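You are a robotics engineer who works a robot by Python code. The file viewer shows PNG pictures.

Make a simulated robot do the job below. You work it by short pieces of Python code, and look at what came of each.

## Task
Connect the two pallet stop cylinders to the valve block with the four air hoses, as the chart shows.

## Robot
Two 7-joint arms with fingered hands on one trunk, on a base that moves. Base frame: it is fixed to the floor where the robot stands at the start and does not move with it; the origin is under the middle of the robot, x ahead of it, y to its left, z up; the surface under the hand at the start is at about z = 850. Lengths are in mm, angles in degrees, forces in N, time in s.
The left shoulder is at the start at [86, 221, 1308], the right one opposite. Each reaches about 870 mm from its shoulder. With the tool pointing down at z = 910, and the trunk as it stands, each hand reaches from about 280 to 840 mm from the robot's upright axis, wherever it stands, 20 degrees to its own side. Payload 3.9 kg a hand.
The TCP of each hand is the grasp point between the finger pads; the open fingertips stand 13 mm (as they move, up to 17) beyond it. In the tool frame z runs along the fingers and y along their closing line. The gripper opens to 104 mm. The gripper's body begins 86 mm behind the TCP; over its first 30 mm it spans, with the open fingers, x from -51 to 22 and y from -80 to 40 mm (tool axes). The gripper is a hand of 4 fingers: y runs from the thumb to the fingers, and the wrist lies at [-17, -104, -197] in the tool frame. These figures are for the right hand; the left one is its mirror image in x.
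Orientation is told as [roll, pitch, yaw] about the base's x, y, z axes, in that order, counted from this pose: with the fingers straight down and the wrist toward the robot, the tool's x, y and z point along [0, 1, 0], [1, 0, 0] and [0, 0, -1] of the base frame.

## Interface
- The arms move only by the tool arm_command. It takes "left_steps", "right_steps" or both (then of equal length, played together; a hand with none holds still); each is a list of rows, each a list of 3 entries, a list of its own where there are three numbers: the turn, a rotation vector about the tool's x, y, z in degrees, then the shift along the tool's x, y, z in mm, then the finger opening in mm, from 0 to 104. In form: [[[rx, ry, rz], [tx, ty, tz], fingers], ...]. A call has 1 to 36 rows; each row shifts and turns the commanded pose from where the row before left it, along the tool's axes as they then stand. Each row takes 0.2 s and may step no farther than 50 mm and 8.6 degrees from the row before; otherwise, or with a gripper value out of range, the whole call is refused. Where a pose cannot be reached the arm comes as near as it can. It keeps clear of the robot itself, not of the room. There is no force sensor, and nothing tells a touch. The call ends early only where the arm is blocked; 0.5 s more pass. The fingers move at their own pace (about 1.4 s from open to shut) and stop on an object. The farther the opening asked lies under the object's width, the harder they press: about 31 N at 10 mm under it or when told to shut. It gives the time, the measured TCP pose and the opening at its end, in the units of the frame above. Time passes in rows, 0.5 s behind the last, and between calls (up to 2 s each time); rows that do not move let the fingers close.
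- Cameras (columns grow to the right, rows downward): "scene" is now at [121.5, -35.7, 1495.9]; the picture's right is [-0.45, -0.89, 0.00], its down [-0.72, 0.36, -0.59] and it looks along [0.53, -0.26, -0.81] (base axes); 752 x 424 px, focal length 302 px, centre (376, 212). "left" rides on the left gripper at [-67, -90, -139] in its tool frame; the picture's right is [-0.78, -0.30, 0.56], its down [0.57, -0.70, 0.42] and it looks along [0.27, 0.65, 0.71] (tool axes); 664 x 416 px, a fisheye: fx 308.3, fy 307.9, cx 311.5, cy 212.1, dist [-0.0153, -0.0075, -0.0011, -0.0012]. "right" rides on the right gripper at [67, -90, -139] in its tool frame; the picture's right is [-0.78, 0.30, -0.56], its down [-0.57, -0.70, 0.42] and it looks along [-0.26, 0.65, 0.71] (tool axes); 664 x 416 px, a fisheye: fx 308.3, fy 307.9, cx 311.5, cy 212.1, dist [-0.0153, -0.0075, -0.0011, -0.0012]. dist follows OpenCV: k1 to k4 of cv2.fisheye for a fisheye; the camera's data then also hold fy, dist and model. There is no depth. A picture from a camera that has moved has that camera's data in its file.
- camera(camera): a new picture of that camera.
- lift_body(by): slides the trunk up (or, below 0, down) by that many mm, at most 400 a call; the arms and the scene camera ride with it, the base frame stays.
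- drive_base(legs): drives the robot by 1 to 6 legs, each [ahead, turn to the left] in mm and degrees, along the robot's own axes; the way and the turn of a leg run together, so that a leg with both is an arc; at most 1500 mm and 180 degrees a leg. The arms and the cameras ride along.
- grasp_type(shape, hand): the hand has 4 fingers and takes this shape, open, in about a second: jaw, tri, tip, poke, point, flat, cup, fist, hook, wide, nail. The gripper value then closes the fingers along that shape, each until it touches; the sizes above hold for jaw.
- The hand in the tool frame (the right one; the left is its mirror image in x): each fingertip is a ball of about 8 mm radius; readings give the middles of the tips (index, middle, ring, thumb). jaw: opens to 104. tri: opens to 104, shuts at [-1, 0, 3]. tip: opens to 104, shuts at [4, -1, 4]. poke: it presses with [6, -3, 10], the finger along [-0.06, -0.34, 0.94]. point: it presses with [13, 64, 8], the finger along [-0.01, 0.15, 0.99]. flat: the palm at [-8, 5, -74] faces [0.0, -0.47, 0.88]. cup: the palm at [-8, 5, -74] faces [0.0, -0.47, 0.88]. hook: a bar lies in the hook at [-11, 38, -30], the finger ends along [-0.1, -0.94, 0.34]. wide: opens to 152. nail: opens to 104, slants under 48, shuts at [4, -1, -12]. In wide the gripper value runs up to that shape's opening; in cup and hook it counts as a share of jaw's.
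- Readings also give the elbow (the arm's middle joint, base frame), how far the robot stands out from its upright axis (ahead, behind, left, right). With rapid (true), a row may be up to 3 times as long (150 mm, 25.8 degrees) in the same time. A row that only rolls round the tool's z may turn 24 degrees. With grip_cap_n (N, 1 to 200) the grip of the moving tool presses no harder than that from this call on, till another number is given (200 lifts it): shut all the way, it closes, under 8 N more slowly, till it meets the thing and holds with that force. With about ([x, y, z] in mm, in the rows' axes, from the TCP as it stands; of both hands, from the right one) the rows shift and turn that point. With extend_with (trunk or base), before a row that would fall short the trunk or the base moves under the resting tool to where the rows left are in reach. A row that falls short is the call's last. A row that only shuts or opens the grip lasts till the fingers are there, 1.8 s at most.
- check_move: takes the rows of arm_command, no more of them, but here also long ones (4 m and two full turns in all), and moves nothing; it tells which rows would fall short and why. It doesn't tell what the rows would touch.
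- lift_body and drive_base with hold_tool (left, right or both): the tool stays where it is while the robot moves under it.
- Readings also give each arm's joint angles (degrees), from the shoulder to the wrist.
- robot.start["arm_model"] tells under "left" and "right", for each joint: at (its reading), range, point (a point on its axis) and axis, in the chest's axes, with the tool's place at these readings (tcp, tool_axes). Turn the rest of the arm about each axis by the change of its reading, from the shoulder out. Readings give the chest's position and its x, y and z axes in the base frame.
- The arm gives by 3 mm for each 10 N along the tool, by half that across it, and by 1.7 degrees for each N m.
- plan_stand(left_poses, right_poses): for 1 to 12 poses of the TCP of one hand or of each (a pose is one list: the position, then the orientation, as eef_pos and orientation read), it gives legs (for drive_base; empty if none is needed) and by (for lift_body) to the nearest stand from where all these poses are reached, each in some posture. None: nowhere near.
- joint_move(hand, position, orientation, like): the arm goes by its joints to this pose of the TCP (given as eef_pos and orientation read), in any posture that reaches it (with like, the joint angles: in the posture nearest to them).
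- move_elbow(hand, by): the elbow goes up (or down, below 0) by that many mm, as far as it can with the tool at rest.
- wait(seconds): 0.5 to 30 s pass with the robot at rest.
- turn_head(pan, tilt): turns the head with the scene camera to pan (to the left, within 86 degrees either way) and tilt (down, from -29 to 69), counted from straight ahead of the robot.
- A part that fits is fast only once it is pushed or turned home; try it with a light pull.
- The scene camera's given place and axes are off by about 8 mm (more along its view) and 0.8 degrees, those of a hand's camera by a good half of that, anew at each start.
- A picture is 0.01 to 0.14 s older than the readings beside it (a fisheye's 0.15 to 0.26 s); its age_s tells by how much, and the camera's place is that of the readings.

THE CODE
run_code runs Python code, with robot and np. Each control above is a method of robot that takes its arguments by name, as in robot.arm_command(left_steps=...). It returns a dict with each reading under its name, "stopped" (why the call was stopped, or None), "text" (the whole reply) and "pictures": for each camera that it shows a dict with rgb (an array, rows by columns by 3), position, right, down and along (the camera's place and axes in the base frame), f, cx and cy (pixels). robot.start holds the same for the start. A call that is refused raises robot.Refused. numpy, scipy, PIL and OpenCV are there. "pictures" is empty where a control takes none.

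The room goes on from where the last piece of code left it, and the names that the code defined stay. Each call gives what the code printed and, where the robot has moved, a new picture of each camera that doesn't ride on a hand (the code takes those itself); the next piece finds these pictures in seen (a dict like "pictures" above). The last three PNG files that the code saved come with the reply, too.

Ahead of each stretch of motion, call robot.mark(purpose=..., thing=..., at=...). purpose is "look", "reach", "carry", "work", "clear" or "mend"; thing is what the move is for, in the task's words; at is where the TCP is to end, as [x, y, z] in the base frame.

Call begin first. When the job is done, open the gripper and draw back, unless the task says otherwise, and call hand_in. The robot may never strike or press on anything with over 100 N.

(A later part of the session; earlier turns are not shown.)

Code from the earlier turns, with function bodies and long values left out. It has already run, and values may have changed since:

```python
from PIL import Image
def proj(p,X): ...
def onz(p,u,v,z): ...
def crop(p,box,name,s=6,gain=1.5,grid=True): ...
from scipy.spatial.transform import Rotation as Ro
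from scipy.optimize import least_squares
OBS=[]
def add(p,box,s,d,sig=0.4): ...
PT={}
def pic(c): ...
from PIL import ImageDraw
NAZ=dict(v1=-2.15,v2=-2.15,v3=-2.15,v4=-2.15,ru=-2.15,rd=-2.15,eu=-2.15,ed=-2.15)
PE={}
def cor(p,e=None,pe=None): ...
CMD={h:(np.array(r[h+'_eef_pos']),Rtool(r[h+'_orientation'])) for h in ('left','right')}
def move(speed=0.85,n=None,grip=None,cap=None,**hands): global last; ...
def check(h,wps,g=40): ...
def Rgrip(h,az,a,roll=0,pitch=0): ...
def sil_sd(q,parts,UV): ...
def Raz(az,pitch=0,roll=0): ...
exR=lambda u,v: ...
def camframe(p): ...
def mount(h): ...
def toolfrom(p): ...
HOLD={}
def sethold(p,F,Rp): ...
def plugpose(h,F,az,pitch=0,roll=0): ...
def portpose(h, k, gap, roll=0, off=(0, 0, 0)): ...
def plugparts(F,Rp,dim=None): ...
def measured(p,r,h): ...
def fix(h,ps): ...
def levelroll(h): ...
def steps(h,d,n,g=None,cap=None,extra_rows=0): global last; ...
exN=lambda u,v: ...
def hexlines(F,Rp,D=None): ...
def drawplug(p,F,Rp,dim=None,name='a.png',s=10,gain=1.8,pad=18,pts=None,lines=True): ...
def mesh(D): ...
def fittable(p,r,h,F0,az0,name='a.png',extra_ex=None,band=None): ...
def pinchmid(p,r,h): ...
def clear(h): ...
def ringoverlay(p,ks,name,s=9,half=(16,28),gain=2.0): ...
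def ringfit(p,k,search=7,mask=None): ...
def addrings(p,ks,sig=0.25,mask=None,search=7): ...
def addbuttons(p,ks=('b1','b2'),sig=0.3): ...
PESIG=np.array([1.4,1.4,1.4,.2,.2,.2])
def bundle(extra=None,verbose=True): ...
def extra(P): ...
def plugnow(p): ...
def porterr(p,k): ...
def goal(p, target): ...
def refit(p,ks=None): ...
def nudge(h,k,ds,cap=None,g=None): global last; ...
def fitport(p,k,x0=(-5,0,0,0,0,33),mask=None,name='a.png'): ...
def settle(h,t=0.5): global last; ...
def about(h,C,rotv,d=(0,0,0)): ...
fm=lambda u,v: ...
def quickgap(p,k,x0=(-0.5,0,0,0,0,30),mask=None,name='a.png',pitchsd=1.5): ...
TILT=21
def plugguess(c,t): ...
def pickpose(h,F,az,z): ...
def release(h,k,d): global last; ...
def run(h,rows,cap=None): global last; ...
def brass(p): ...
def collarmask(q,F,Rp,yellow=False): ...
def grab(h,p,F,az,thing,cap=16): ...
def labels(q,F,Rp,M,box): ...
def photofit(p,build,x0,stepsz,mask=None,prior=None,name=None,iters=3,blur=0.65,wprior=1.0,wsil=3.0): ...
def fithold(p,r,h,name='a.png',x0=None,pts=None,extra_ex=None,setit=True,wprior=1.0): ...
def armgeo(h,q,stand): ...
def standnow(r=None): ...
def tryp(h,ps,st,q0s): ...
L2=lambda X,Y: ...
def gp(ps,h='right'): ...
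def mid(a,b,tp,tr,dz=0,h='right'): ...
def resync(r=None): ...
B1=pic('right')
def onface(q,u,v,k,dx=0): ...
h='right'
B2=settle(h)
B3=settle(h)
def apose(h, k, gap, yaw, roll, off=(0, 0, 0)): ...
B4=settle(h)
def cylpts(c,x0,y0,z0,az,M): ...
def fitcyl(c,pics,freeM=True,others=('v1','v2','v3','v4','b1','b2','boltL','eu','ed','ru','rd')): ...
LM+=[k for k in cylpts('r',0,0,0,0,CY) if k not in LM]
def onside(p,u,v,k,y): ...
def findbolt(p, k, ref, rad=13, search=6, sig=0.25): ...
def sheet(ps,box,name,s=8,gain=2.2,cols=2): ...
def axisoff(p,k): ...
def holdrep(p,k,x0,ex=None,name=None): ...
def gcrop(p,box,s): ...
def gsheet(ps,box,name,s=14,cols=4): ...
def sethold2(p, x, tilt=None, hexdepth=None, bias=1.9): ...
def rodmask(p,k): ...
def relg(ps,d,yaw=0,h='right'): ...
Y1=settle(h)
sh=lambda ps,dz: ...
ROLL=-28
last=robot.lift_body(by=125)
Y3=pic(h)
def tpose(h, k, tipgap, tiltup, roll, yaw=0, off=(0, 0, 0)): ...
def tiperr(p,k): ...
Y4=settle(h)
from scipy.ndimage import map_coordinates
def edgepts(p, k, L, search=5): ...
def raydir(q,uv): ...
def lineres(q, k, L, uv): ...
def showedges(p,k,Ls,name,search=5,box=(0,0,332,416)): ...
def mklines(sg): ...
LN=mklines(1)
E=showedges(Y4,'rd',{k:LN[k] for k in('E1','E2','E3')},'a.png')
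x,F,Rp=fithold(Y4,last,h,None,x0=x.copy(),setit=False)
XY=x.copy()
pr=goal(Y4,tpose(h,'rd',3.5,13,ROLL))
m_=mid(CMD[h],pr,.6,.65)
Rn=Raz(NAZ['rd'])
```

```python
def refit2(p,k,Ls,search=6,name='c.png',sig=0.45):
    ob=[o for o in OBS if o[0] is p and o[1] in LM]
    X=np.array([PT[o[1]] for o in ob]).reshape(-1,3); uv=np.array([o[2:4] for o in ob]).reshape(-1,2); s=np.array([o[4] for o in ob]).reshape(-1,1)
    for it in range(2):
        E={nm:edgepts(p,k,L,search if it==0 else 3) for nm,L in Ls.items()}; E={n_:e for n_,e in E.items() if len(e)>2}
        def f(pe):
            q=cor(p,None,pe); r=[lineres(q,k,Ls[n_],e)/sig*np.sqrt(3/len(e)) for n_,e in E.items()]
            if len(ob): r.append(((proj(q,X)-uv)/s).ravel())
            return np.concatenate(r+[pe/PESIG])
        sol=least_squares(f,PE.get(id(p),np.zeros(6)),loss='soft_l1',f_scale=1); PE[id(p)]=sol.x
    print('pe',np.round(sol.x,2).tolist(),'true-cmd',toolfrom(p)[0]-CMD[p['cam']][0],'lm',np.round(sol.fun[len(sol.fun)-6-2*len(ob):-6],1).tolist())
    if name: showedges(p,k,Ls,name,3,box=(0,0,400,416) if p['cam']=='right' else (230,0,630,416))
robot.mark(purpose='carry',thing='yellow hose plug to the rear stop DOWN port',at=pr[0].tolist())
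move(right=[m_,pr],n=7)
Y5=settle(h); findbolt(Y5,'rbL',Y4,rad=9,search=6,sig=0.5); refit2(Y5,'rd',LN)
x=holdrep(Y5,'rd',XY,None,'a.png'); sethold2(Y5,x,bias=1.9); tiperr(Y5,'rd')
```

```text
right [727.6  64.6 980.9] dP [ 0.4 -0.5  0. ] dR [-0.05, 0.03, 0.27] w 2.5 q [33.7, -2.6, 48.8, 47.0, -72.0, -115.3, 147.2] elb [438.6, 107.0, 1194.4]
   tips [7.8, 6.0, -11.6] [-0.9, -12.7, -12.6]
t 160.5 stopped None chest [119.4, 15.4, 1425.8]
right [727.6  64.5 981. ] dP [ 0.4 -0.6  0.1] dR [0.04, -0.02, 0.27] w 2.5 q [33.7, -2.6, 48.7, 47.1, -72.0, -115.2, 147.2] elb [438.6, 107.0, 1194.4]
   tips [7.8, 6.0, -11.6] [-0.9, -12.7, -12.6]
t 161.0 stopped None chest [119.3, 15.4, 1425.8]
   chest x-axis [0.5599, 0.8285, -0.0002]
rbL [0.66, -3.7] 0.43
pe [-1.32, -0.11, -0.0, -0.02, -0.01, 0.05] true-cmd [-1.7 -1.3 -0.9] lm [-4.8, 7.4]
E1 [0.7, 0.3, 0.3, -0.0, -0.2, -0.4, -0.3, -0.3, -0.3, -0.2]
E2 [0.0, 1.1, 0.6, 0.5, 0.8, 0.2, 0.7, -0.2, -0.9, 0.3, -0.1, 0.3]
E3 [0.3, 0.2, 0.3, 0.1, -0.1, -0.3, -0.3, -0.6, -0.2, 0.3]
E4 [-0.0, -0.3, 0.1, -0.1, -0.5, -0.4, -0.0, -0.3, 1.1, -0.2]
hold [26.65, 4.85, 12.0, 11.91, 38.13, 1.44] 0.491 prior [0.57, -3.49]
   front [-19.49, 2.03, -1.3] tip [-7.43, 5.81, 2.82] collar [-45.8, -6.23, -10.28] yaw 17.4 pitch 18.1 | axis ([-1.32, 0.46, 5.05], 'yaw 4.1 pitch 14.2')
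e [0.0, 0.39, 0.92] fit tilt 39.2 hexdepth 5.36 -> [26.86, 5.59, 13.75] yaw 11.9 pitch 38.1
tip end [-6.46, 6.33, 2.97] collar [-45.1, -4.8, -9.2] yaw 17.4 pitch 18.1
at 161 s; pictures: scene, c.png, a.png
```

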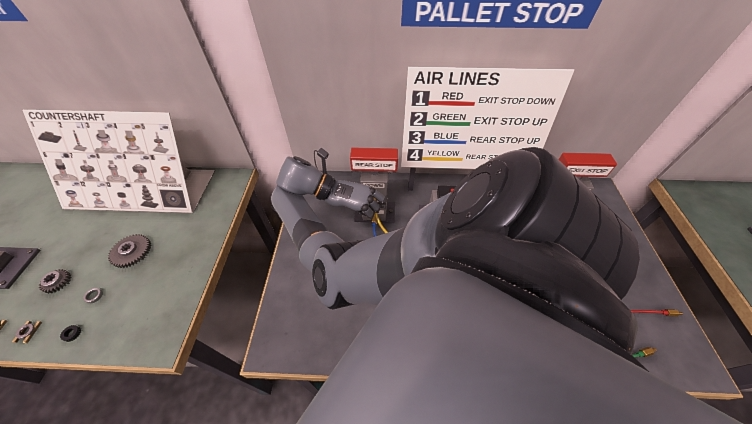

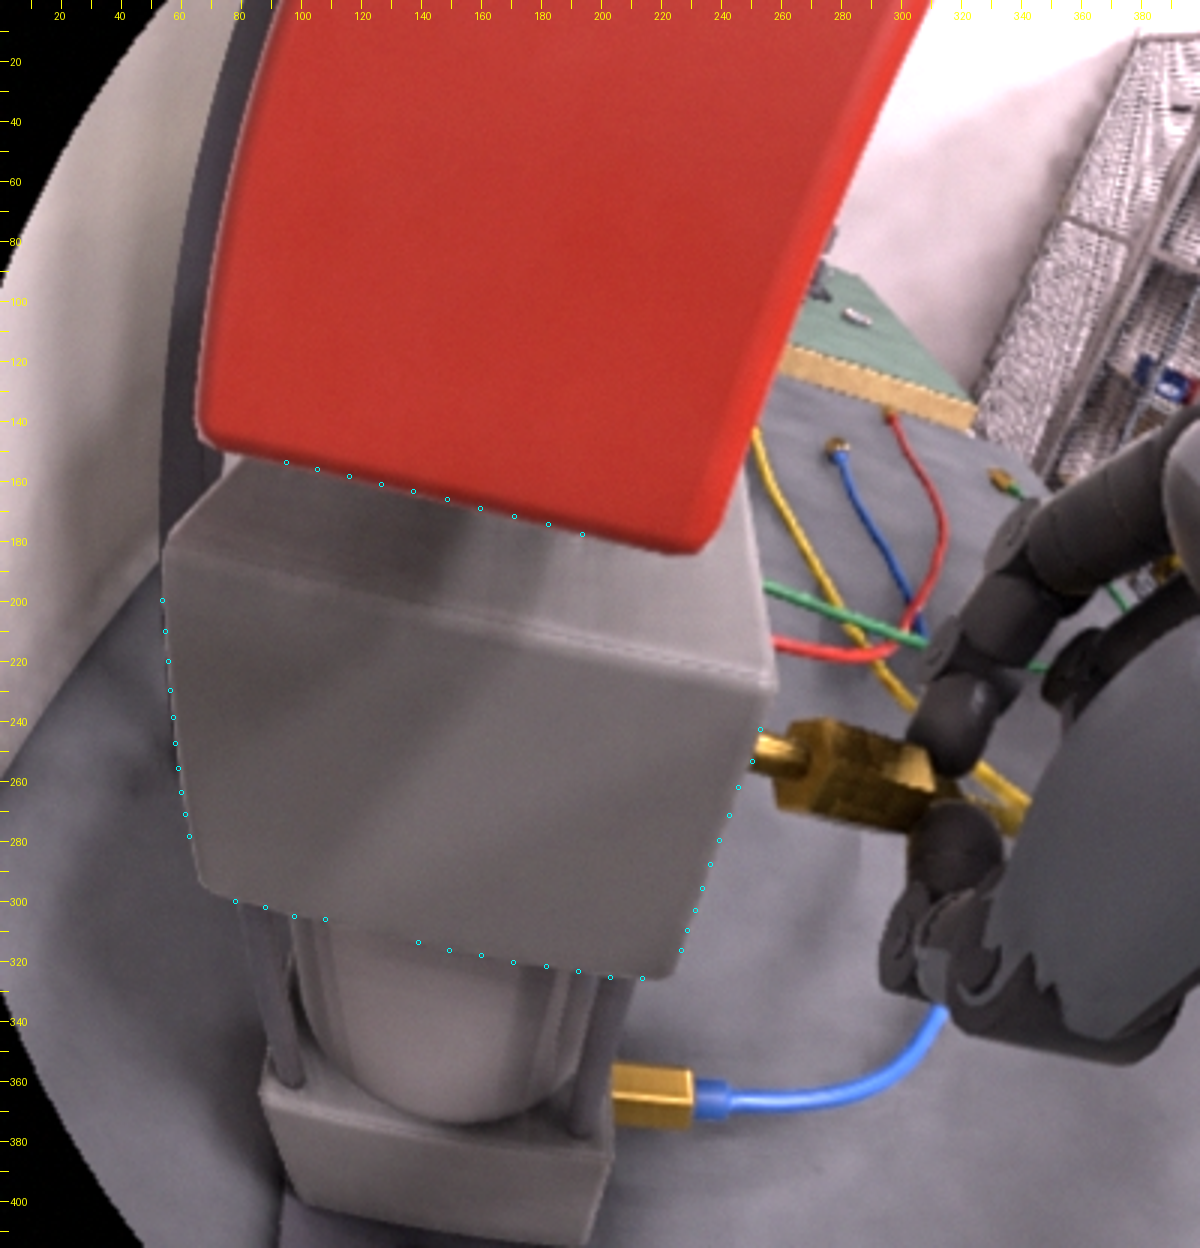

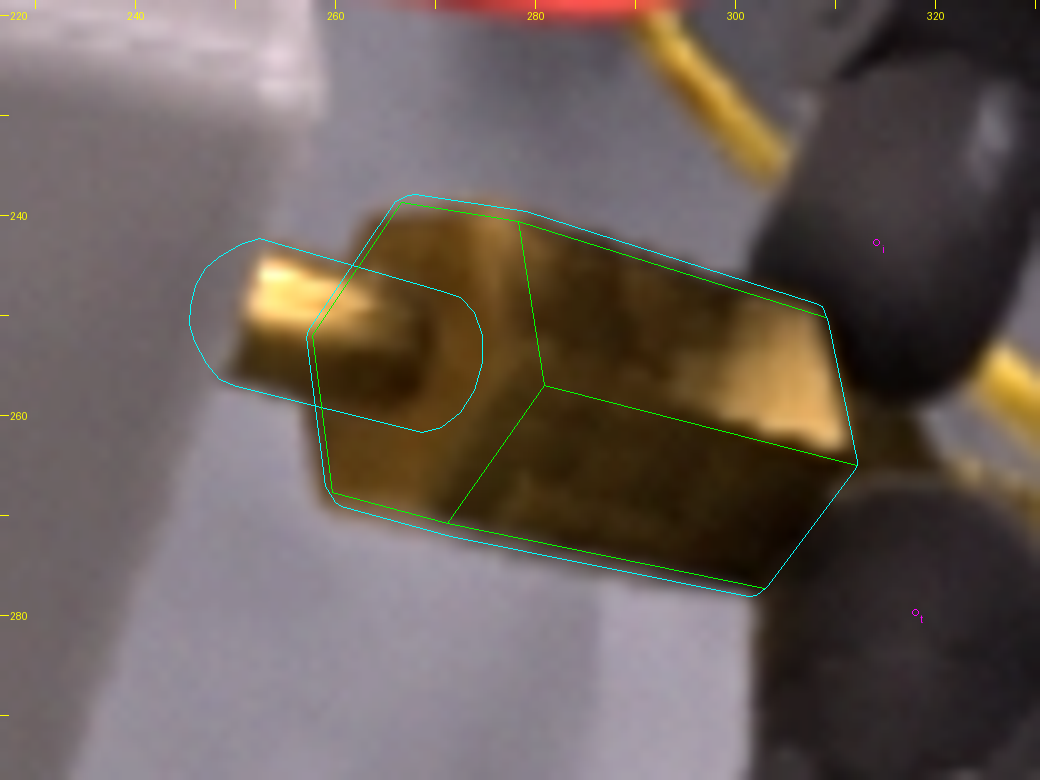

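```python
OBS[:]=[o for o in OBS if not(o[0] is Y5)]
refit2(Y5,'rd',LN,name=None)
def capmask(p,k):
    q=cor(p); Rn=Raz(NAZ[k]); sg=1 if p['cam']=='right' else -1
    a,b=[proj(q,PT[k]+Rn@[0.3,sg*35,z]) for z in (10,33)]; n=np.array([b[1]-a[1],a[0]-b[0]]); n/=np.linalg.norm(n); n*=np.sign(n[0]*sg)
    return lambda u,v:((u-a[0])*n[0]+(v-a[1])*n[1])<2.5
cm5=capmask(Y5,'rd')
for x0 in ([28.5,3,9,5,28,5],[28.5,3.5,10,6,31,3]):
    x=holdrep(Y5,'rd',x0,lambda u,v:cm5(u,v)|((u>288)&(v<240))|(u>314),'a.png')
ims=[gcrop(p,(232,228,322,286),12) for p in (Y4,Y5)]
S_=Image.new('RGB',(ims[0].size[0],2*ims[0].size[1])); S_.paste(ims[0],(0,0)); S_.paste(ims[1],(0,ims[0].size[1])); S_.save('b.png')
```

```text
pe [-1.08, -0.0, -0.04, -0.1, 0.17, 0.05] true-cmd [-1.8 -1.4 -0.5] lm []
hold [27.69, 3.56, 9.22, 7.12, 30.79, 5.78] 0.463 prior [-0.38, -3.31]
   front [-19.31, -0.58, -2.95] tip [-6.57, 1.74, 0.08] collar [-47.09, -5.62, -9.56] yaw 10.3 pitch 13.2 | axis ([-1.26, 0.67, 4.73], 'yaw 4.0 pitch 14.4')
hold [27.61, 3.82, 9.85, 7.73, 31.82, 4.77] 0.462 prior [-0.42, -3.25]
   front [-19.21, -0.04, -2.53] tip [-6.54, 2.48, 0.65] collar [-46.82, -5.54, -9.46] yaw 11.3 pitch 13.8 | axis ([-1.26, 0.67, 4.73], 'yaw 4.0 pitch 14.4')
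at 161 s; pictures: a.png, b.png
```

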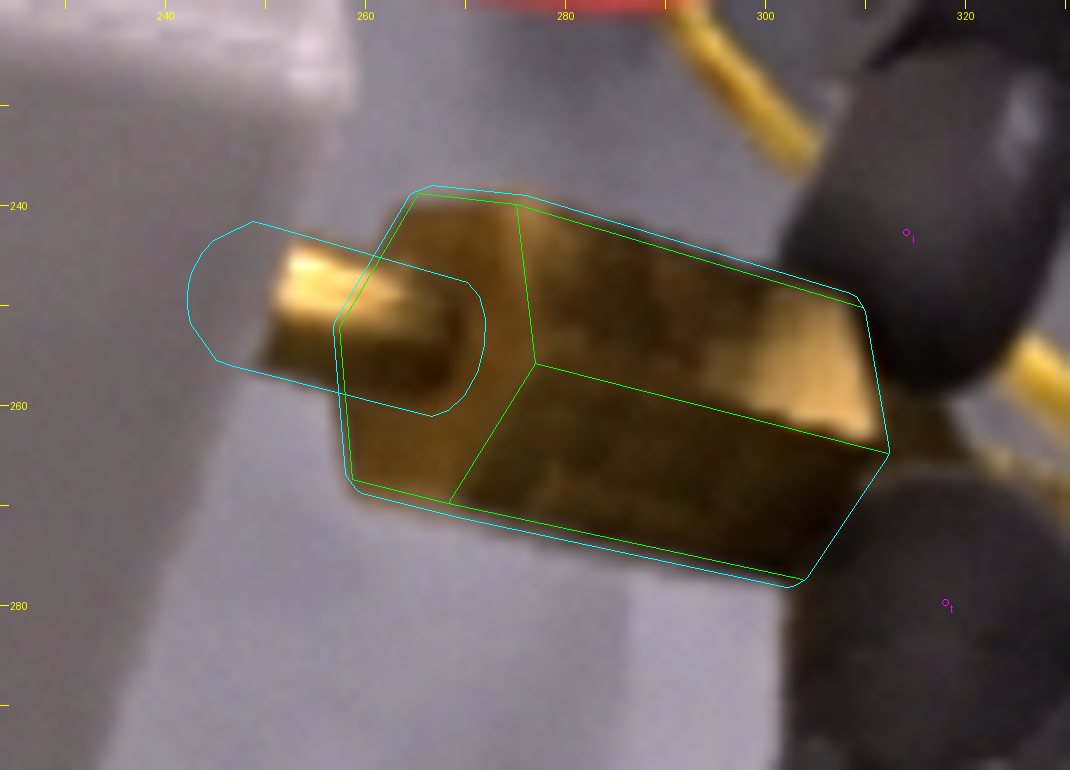

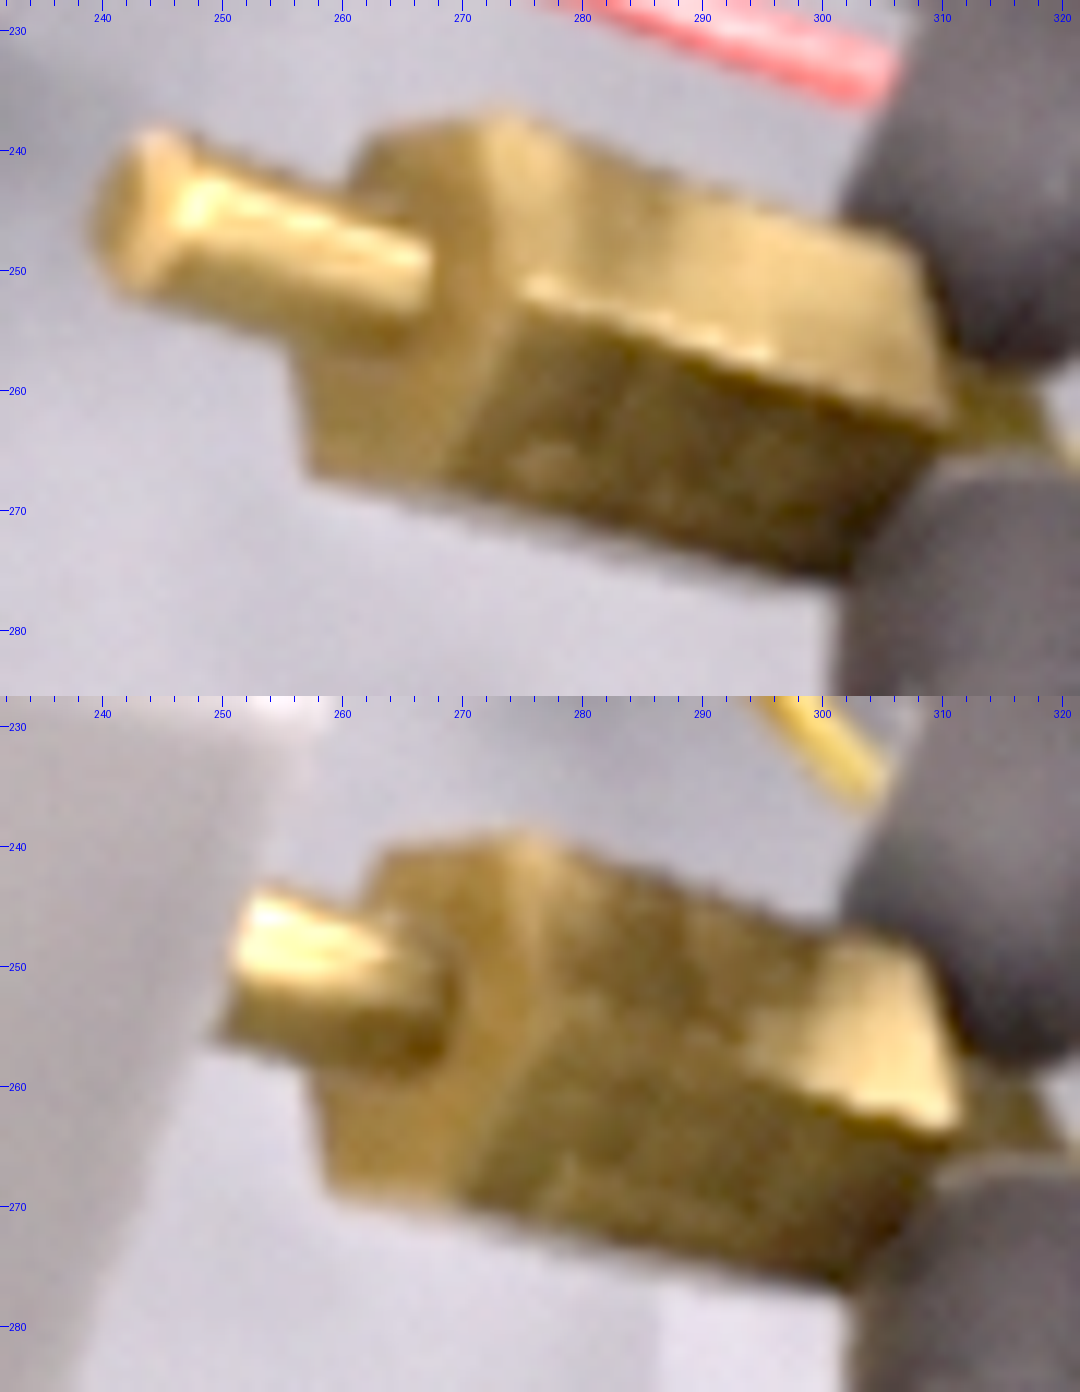

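```python
def vfit(p,box,s,obs,x0,Rv=8.6,bev=0.35,yoff=0,prior=None):
    h=p['cam']; T,Rt=toolfrom(p); q=cor(p); sg=1 if h=='right' else -1; mid_=T+Rt@np.array([sg*3.9,-2.3,-12.7]); Rn=Rt@Rgrip(h,0,TILT).T
    def pt(nm):
        if nm=='tip': return np.array([13.0,0,0])
        a=np.radians(60*int(nm[1])); return np.array([-bev if nm[0]=='f' else -23.9+bev,sg*Rv*np.cos(a),Rv*np.sin(a)])
    X=np.array([pt(k) for k in obs]); uv=np.array([[box[0]+v[0]/s-.5,box[1]+(v[1]-yoff)/s-.5] for v in obs.values()]); w=np.array([v[2] if len(v)>2 else .5 for v in obs.values()])[:,None]
    def f(x):
        r=((proj(q,mid_+Rn@x[:3]+X@(Rn@Raz(*x[3:6])).T)-uv)/w).ravel()
        return np.r_[r,prior(x)] if prior else r
    sol=least_squares(f,x0); sd=np.sqrt(np.diag(np.linalg.inv(sol.jac.T@sol.jac))); x=sol.x
    print(np.round(x,2).tolist(),'sd',np.round(sd,1).tolist(),'collar',np.round(x[:3]-29*Raz(x[3],x[4])[:,0],1).tolist()); print('   res',dict(zip(obs,np.round(sol.fun[:2*len(obs)].reshape(-1,2)*w,1).tolist())))
    return x
o4=dict(f3=(370,136),f2=(510,105),f1=(518,297),f0=(440,487),f5=(308,476),r2=(917,243),r1=(953,422),r0=(835,585,1),tip=(125,203,.7))
o5=dict(f3=(381,852),f2=(535,827),f1=(555,1018,.8),f0=(452,1213),f5=(327,1198),r2=(922,948),r1=(962,1133),r0=(845,1292,1))
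x4=vfit(Y4,(232,228),12,o4,[28.5,3,9,5,28,5]); x5=vfit(Y5,(232,228),12,o5,[28.5,3,9,5,28,5],yoff=696)
for xx,b in ((x5,0),(x,1.9)): sethold2(Y5,xx,bias=b); tiperr(Y5,'rd')
```

```text
[28.75, 4.65, 13.55, 6.59, 32.46, 11.64] sd [0.1, 0.6, 1.3, 0.7, 0.8, 1.2] collar [4.4, 1.8, -2.0]
   res {'f3': [0.2, -1.0], 'f2': [-1.0, 0.7], 'f1': [1.1, -0.2], 'f0': [-0.7, -0.5], 'f5': [-0.0, -0.1], 'r2': [-0.4, 0.7], 'r1': [0.2, -0.2], 'r0': [2.1, 0.2], 'tip': [0.0, 1.0]}
[27.9, 6.15, 14.67, 10.04, 35.21, 8.61] sd [0.2, 0.6, 1.4, 0.8, 0.9, 1.4] collar [4.6, 2.0, -2.1]
   res {'f3': [0.3, -1.2], 'f2': [-1.1, 0.8], 'f1': [0.7, 0.6], 'f0': [0.6, -0.2], 'f5': [-0.3, -0.2], 'r2': [-0.5, 0.8], 'r1': [0.3, -0.3], 'r0': [1.8, 0.2]}
e [0.0, 0.39, 0.92] fit tilt 35.9 hexdepth 8.87 -> [27.9, 6.15, 14.67] yaw 10.0 pitch 35.2
tip end [-4.99, 6.61, 3.22] collar [-44.6, -2.9, -7.6] yaw 14.6 pitch 16.0
e [0.0, 0.39, 0.92] fit tilt 32.0 hexdepth 4.20 -> [27.82, 4.56, 11.6] yaw 7.7 pitch 31.8
tip end [-5.71, 3.29, 1.01] collar [-46.1, -4.1, -8.4] yaw 11.3 pitch 13.8
at 161 s; pictures: none, as the robot has not moved
```

```python
xm=(x5+np.r_[27.82,4.56,11.6,7.7,31.8,8.6])/2; sethold2(Y5,xm,bias=0); tiperr(Y5,'rd')
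robot.mark(purpose='work',thing='yellow hose plug into the rear stop DOWN port',at=(CMD[h][0]+Raz(NAZ['rd'])@[9,-6.5,-3.4]).tolist())
nudge(h,'rd',[[1.7,-3.4,-1.8],[1.7,-3.0,-1.6],[1.8,0,0],[1.8,0,0],[1.8,0,0]],cap=16)
Y6=settle(h); refit2(Y6,'rd',LN); tiperr(Y6,'rd')
ims=[gcrop(p,(232,228,322,286),12) for p in (Y5,Y6)]
S_=Image.new('RGB',(ims[0].size[0],2*ims[0].size[1])); S_.paste(ims[0],(0,0)); S_.paste(ims[1],(0,ims[0].size[1])); S_.save('b.png')
print(proj(cor(Y6),PT['rd']))
```

```text
e [0.0, 0.39, 0.92] fit tilt 33.9 hexdepth 7.48 -> [27.86, 5.36, 13.13] yaw 8.9 pitch 33.5
tip end [-5.34, 4.95, 2.12] collar [-45.4, -3.5, -8.0] yaw 12.9 pitch 14.9
right [734.3  56.4 976.5] dP [-1.5 -2.  -1. ] dR [-0.05, 0.03, 0.27] w 2.4 q [33.9, -1.0, 49.1, 45.0, -71.3, -114.3, 147.6] elb [443.6, 103.3, 1194.4]
   tips [7.8, 6.0, -11.6] [-0.9, -12.7, -12.6]
t 162.1 stopped None chest [119.1, 15.3, 1425.8]
right [734.3  56.2 976.8] dP [-1.5 -2.2 -0.7] dR [-0.0, -0.1, 0.31] w 2.4 q [33.8, -1.1, 49.1, 45.1, -71.3, -114.2, 147.6] elb [443.6, 103.3, 1194.4]
   tips [7.8, 6.0, -11.6] [-0.9, -12.7, -12.6]
t 162.6 stopped None chest [118.8, 15.3, 1425.8]
   chest x-axis [0.56, 0.8285, 0.0]
pe [-0.05, -0.19, -0.1, 0.07, 0.27, 0.06] true-cmd [-3.4 -1.4 -1.7] lm []
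E1 [0.5, 0.4, 0.5, 0.2, -0.0, -0.5, -0.7, -0.3, -0.3, 0.1]
E2 [-0.7, 0.7, 0.3, 0.7, -0.2, 0.4, -2.2, -0.7, -0.1, 0.3, -0.2, 0.2]
E3 [0.1, -0.1, -0.0, -0.1, 0.1, -0.1, -0.1, 0.1, 0.2, 0.1]
E4 [0.0, -0.1, -0.0, -0.3, -0.4, -0.6, -0.5, 0.6, 0.7, 0.8]
tip end [1.8, -1.5, -2.53] collar [-38.2, -10.0, -12.6] yaw 12.9 pitch 14.9
[248.  246.9]
at 163 s; pictures: scene, c.png, b.png
```

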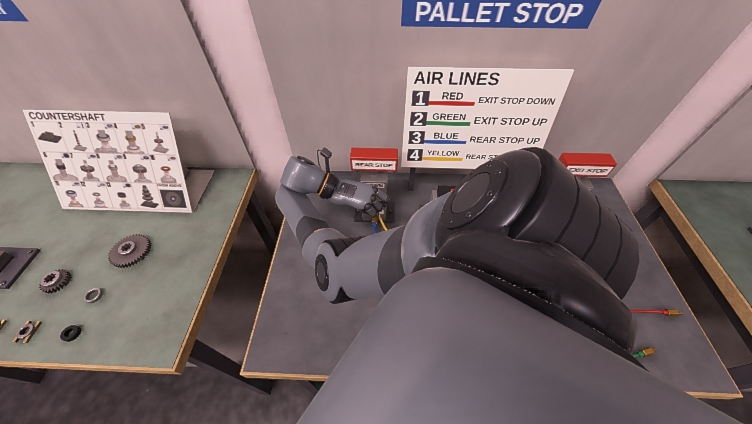

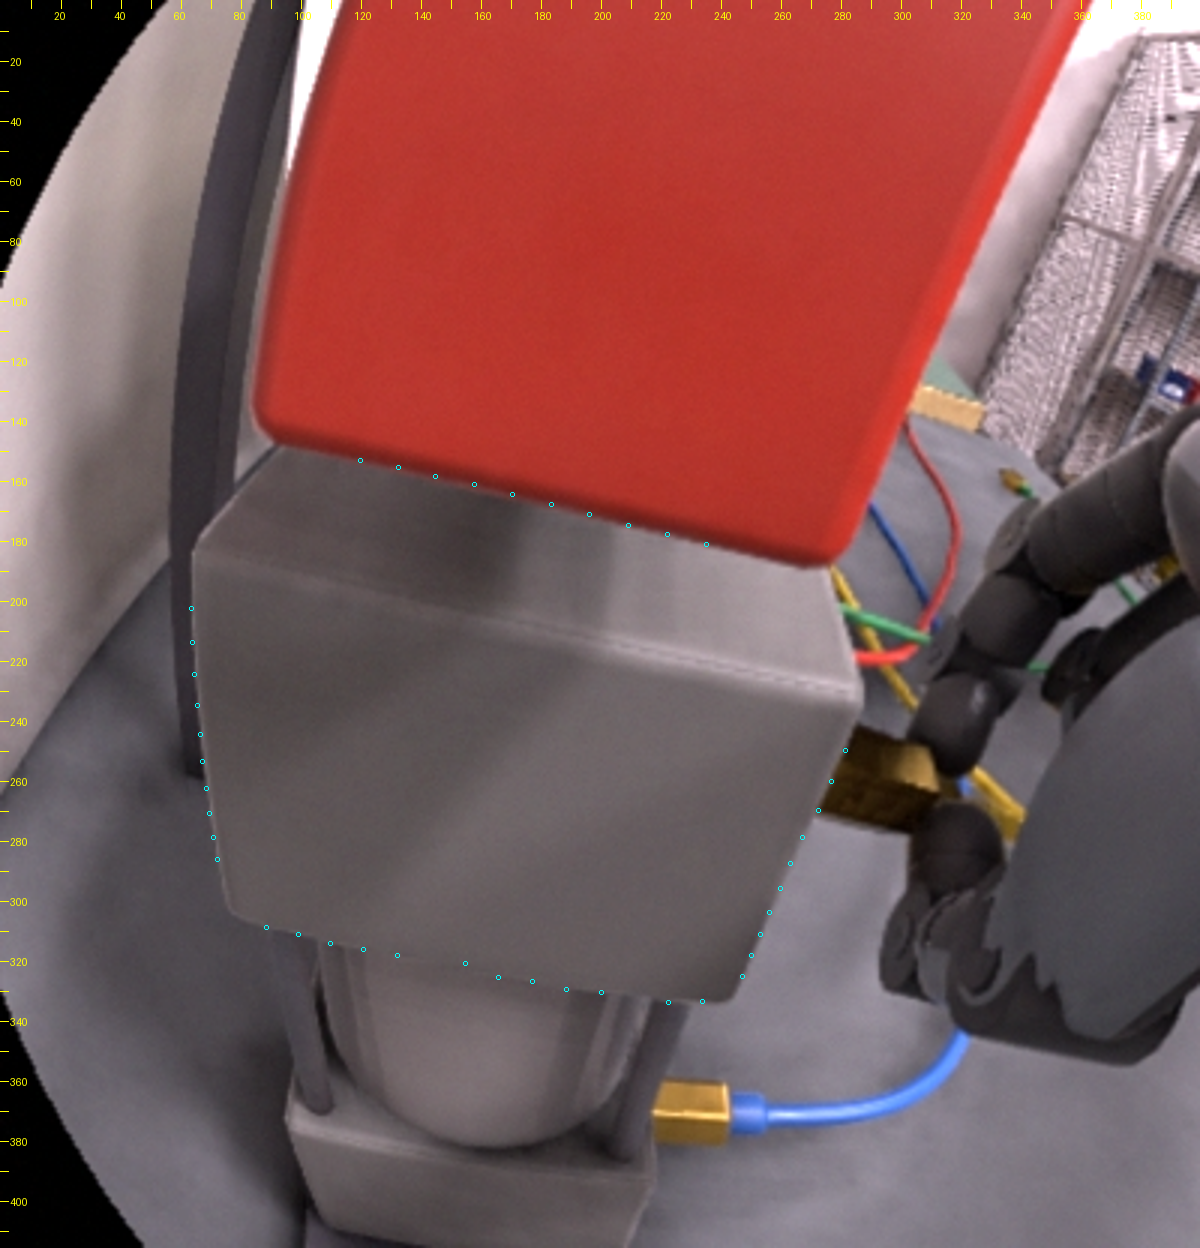

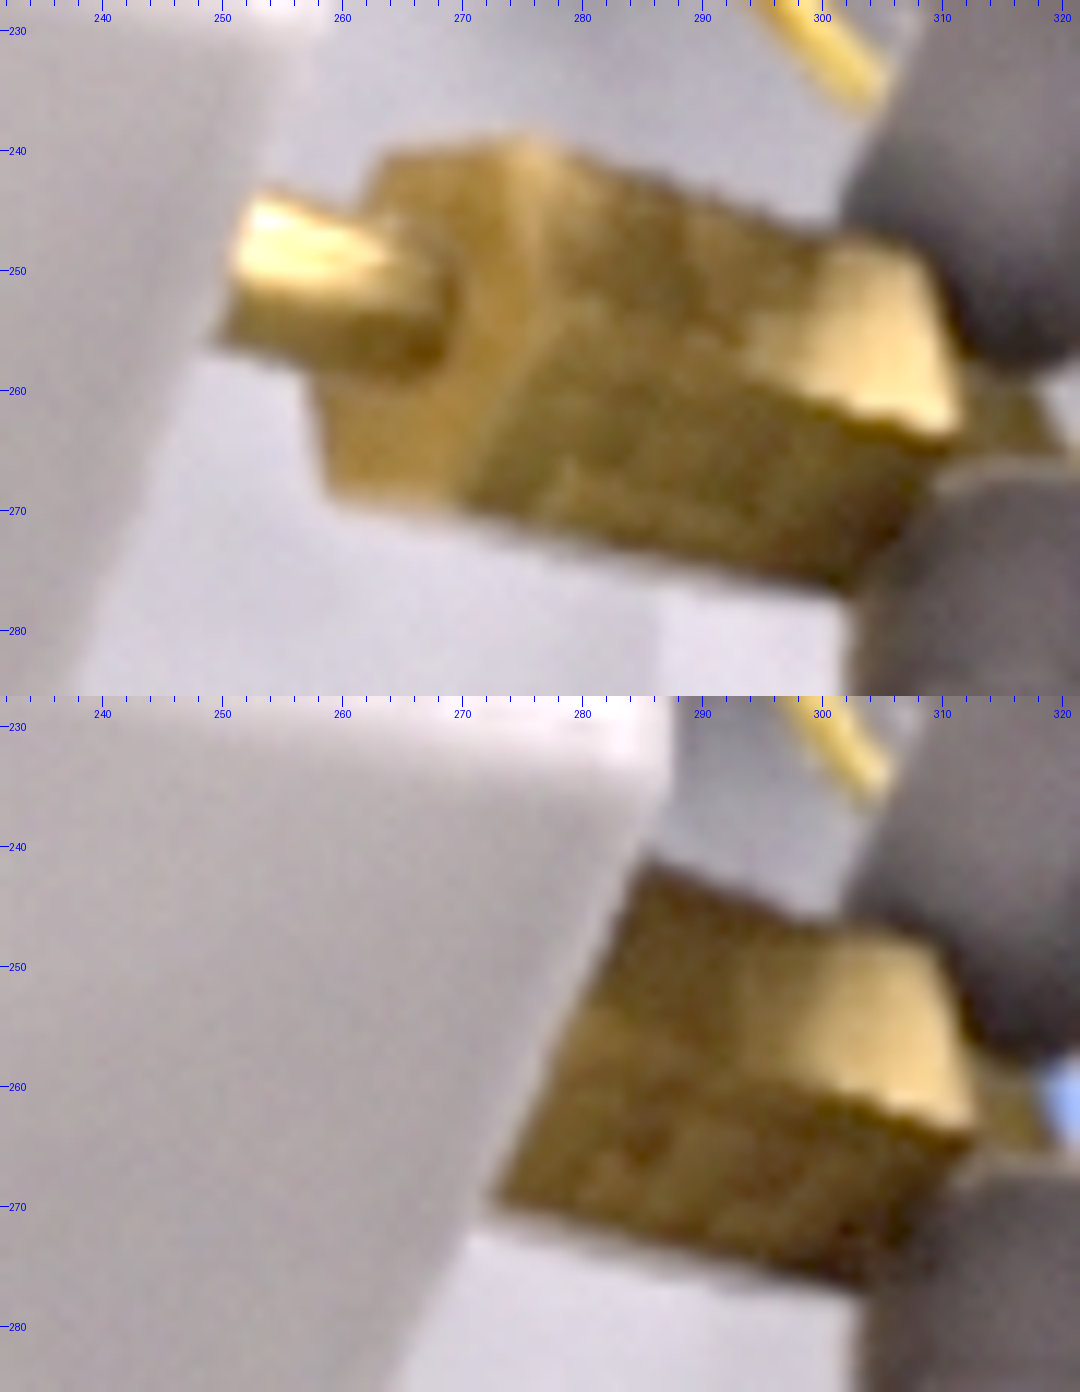

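```python
nudge(h,'rd',[[1.4,0,.2],[1.4,0,.1]],cap=16)
Y7=pic(h)
Y7=settle(h); refit2(Y7,'rd',LN,name=None); tiperr(Y7,'rd')
def two(ps,box,name,s=12):
    ims=[gcrop(p,box,s) for p in ps]; w,hh=ims[0].size
    S_=Image.new('RGB',(w,len(ims)*hh))
    for i,im in enumerate(ims): S_.paste(im,(0,i*hh))
    S_.save(name)
two([Y6,Y7],(255,228,345,286),'b.png')
print(proj(cor(Y7),PT['rd']))
```

```text
right [735.9  56.4 977.1] dP [-2.7 -1.9 -0.7] dR [-0.0, -0.1, 0.21] w 0.9 q [34.1, -0.6, 49.2, 44.4, -71.1, -114.2, 147.8] elb [448.3, 102.4, 1194.7]
   tips [8.4, 6.6, -10.7] [-1.8, -10.6, -13.1]
t 163.2 stopped None chest [117.8, 15.1, 1425.4]
right [736.3  56.4 977.1] dP [-2.3 -1.9 -0.7] dR [-0.0, -0.1, 0.21] w 0.3 q [34.1, -0.6, 49.2, 44.5, -71.1, -114.1, 147.8] elb [448.3, 102.4, 1194.7]
   tips [7.9, 6.3, -10.9] [-1.8, -10.6, -13.1]
t 163.9 stopped None chest [118.0, 15.2, 1425.4]
   chest x-axis [0.5601, 0.8284, 0.0005]
pe [0.29, -0.88, -0.44, -0.46, 0.05, 0.0] true-cmd [-4.3 -2.5 -2.1] lm []
tip end [3.74, -2.71, -2.68] collar [-36.3, -11.1, -12.7] yaw 12.8 pitch 14.9
[252.4 249. ]
at 164 s; pictures: scene, b.png
```

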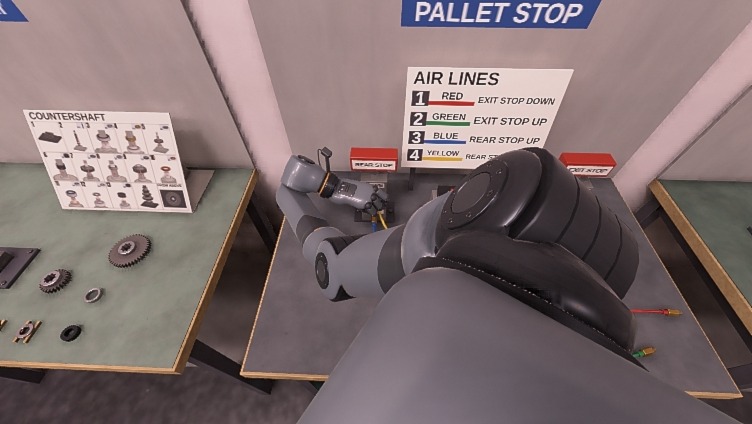

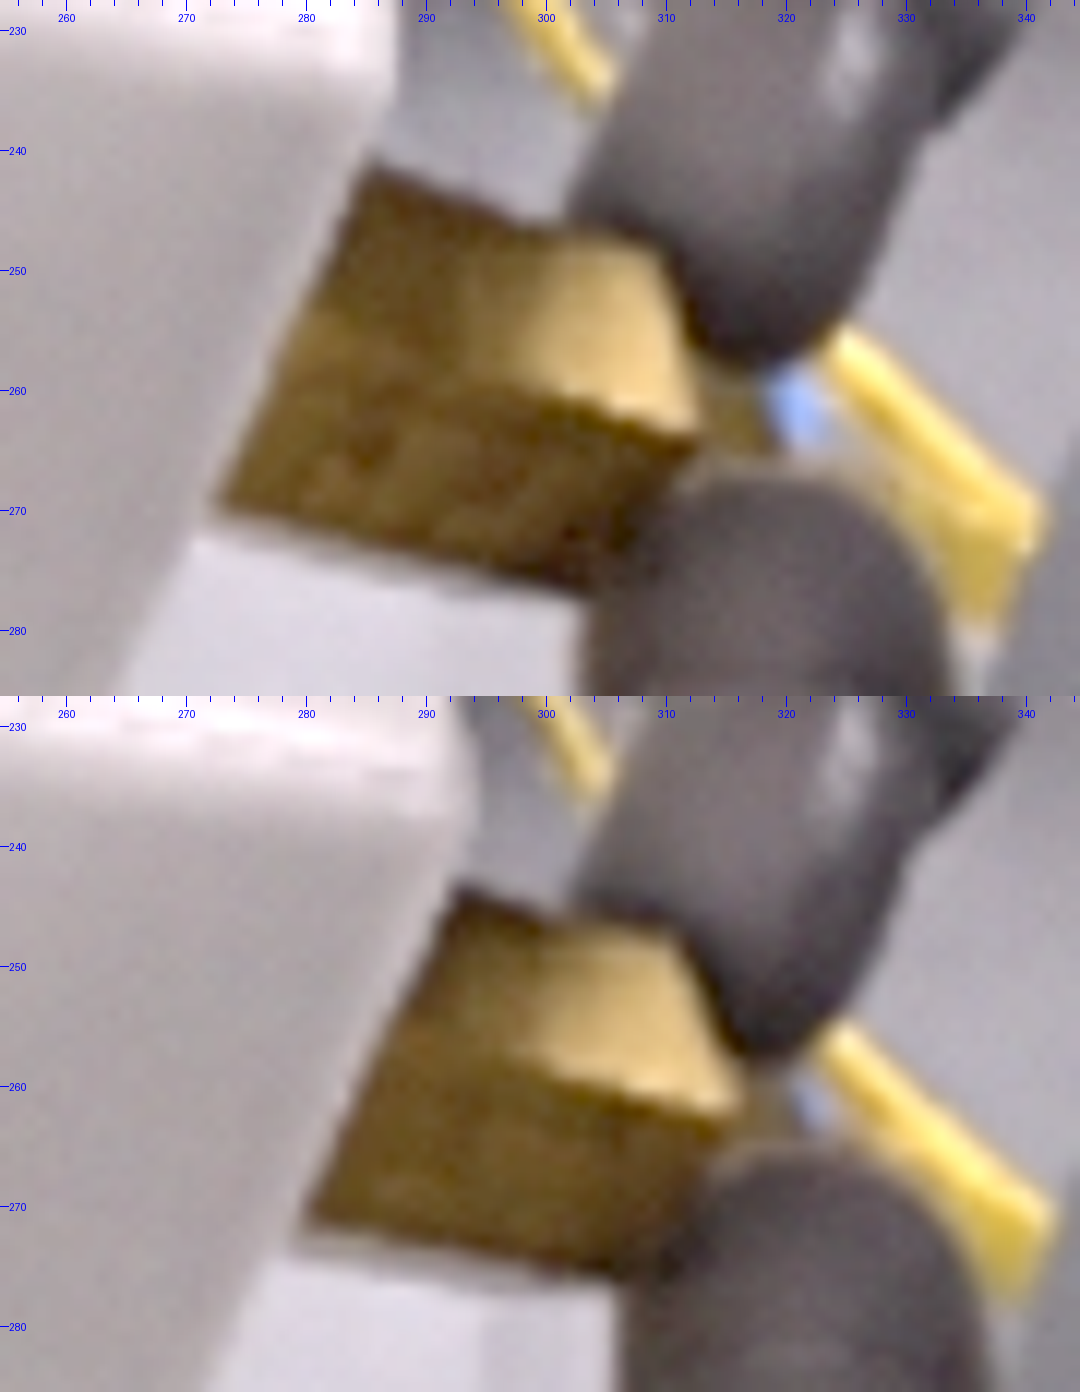

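```python
def handframe(T,Rt,h='right'):
    sg=1 if h=='right' else -1; return T+Rt@np.array([sg*3.9,-2.3,-12.7]),Rt@Rgrip(h,0,TILT).T
def holdfrom(h,F,Rp):
    m0,N0=handframe(np.zeros(3),np.eye(3),h); return (m0+N0@np.array(F,float),N0@Rp)
T7,R7=toolfrom(Y7); Rn=Raz(NAZ['rd'])
F0,Rp0=np.array([26.3,5.8,14.3]),Raz(10,37)
HOLD[h]=holdfrom(h,F0,Rp0); tiperr(Y7,'rd')
Fw,Rw=plugnow(Y7); Cw=Fw+Rw[:,0]*10.2; print('tip pixel',proj(cor(Y7),Fw+Rw[:,0]*13),'rear-mid pixel',proj(cor(Y7),Fw+Rw@Raz(0,0,8)@[-23.55,4.3,7.45]))
Rend=Raz(NAZ['rd'],0,-27)
off7=(CMD[h][0]-T7,CMD[h][1]@R7.T)
def swing(t,hinge=-30.5):
    Q=Raz(0,hinge*t,0); Ft,Rpt=holdfrom(h,Q@F0,Q@Rp0)
    a0=Rw[:,0]; a1=Rn[:,0]; ax=np.cross(a0,a1); ang=np.arcsin(np.linalg.norm(ax)); Rp=Ro.from_rotvec(ax/np.linalg.norm(ax)*ang*t).as_matrix()@Rw
    R=Rp@Rpt.T; F=Cw-Rp[:,0]*10.2; return (F-R@Ft+off7[0],off7[1]@R),(Ft,Rpt)
for t in (0,.25,.5,.75,1):
    ps=swing(t)[0]; m_,N_=handframe(ps[0]-off7[0],off7[1].T@ps[1]); d=N_.T@Rn[:,0]
    print(t,'mid',Rn.T@(m_-PT['rd']),'cam',Rn.T@(ps[0]+ps[1]@[67,-90,-139]-PT['rd']),'axis in hand yaw %.1f pitch %.1f'%(np.degrees(np.arctan2(d[1],d[0])),np.degrees(np.arcsin(d[2]))))
check(h,[swing(.5)[0],swing(1)[0],(swing(1)[0][0]+Rn@[22,3,0],swing(1)[0][1])],0)
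```

```text
tip end [2.32, -1.12, -1.16] collar [-36.8, -11.0, -13.0] yaw 15.4 pitch 17.5
tip pixel [248.3 248.3] rear-mid pixel [314.1 264.3]
0 mid [-39.5 -10.5  -8.8] cam [ 42.  107.4  84.8] axis in hand yaw 4.2 pitch 14.4
0.25 mid [-40.5  -7.9  -5.7] cam [ 37.5 110.9  89.5] axis in hand yaw 5.2 pitch 12.5
0.5 mid [-41.1  -5.3  -2.6] cam [ 33.3 114.8  93.8] axis in hand yaw 6.2 pitch 10.6
0.75 mid [-41.3  -2.7   0.5] cam [ 29.4 119.   97.6] axis in hand yaw 7.2 pitch 8.7
1 mid [-41.1  -0.1   3.6] cam [ 25.9 123.5 100.9] axis in hand yaw 8.0 pitch 6.9
every row is in reach
right fingertips at the last pose, as now bent (base frame): [[763.0, 68.0, 1005.0], [740.0, 105.0, 1031.0], [723.0, 117.0, 1027.0], [762.0, 86.0, 995.0]]
at 164 s; pictures: scene
```

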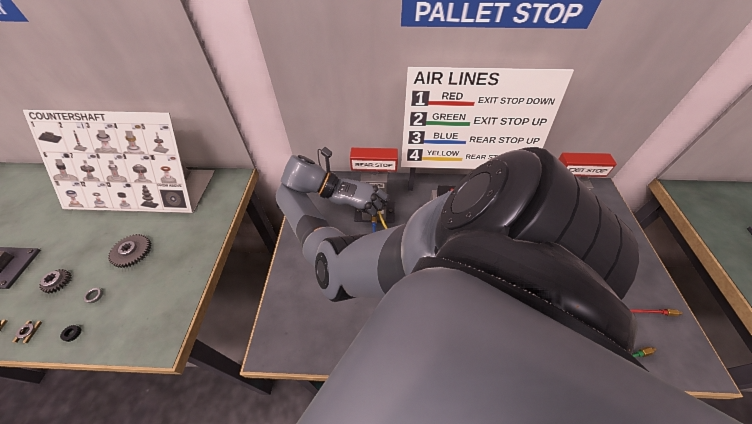

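```python
robot.mark(purpose='work',thing='yellow hose plug: straighten it in the mouth of the DOWN port',at=swing(1)[0][0].tolist())
move(right=[swing(.28)[0],swing(.55)[0]],n=4); HOLD[h]=swing(.55)[1]
Y8=settle(h); refit2(Y8,'rd',LN); tiperr(Y8,'rd')
two([Y7,Y8],(245,228,335,286),'b.png')
print(proj(cor(Y8),PT['rd'])); Fw_,Rw_=plugnow(Y8); drawplug(Y8,Fw_,Rw_@Raz(0,0,8),name='a.png',pts={'rd':PT['rd']})
```

```text
right [735.6  61.1 984.7] dP [-2.4 -2.6  0.2] dR [0.34, 0.23, -0.28] w 1.3 q [33.7, -1.8, 48.0, 45.8, -72.5, -114.3, 151.6] elb [443.7, 102.2, 1197.0]
   tips [8.2, 6.5, -12.6] [-1.8, -10.6, -13.1]
t 165.0 stopped None chest [118.0, 15.1, 1425.4]
right [735.6  61.2 984.8] dP [-2.4 -2.5  0.3] dR [0.26, 0.28, -0.38] w 1.0 q [33.7, -1.8, 48.0, 45.7, -72.5, -114.3, 151.7] elb [443.7, 102.2, 1197.0]
   tips [8.2, 6.5, -12.6] [-1.8, -10.6, -13.1]
t 165.6 stopped None chest [118.0, 15.1, 1425.4]
   chest x-axis [0.56, 0.8285, 0.0006]
pe [-0.57, 0.28, 0.09, 0.03, 0.14, 0.02] true-cmd [-3.8 -2.3 -1.6] lm []
E1 [0.5, 0.3, -0.1, 0.0, -0.0, -0.3, -0.2, -0.2, 0.0, 0.0]
E2 [-0.4, 0.1, 0.5, 0.1, -0.2, 0.6, 0.1, -0.6, -0.1, -0.1, 0.2, -0.1, -0.0]
E3 [0.0, -0.2, 0.1, 0.0, 0.1, 0.1, -0.1, -0.1, -0.1, 0.1]
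E4 [0.1, 0.0, -0.2, -0.3, -0.1, -0.5, -0.3, -0.2, 0.8, 1.1]
tip end [3.0, -1.28, -0.65] collar [-38.7, -5.6, -6.0] yaw 6.4 pitch 7.8
[243.2 257.8]
at 166 s; pictures: scene, c.png, b.png, a.png
```

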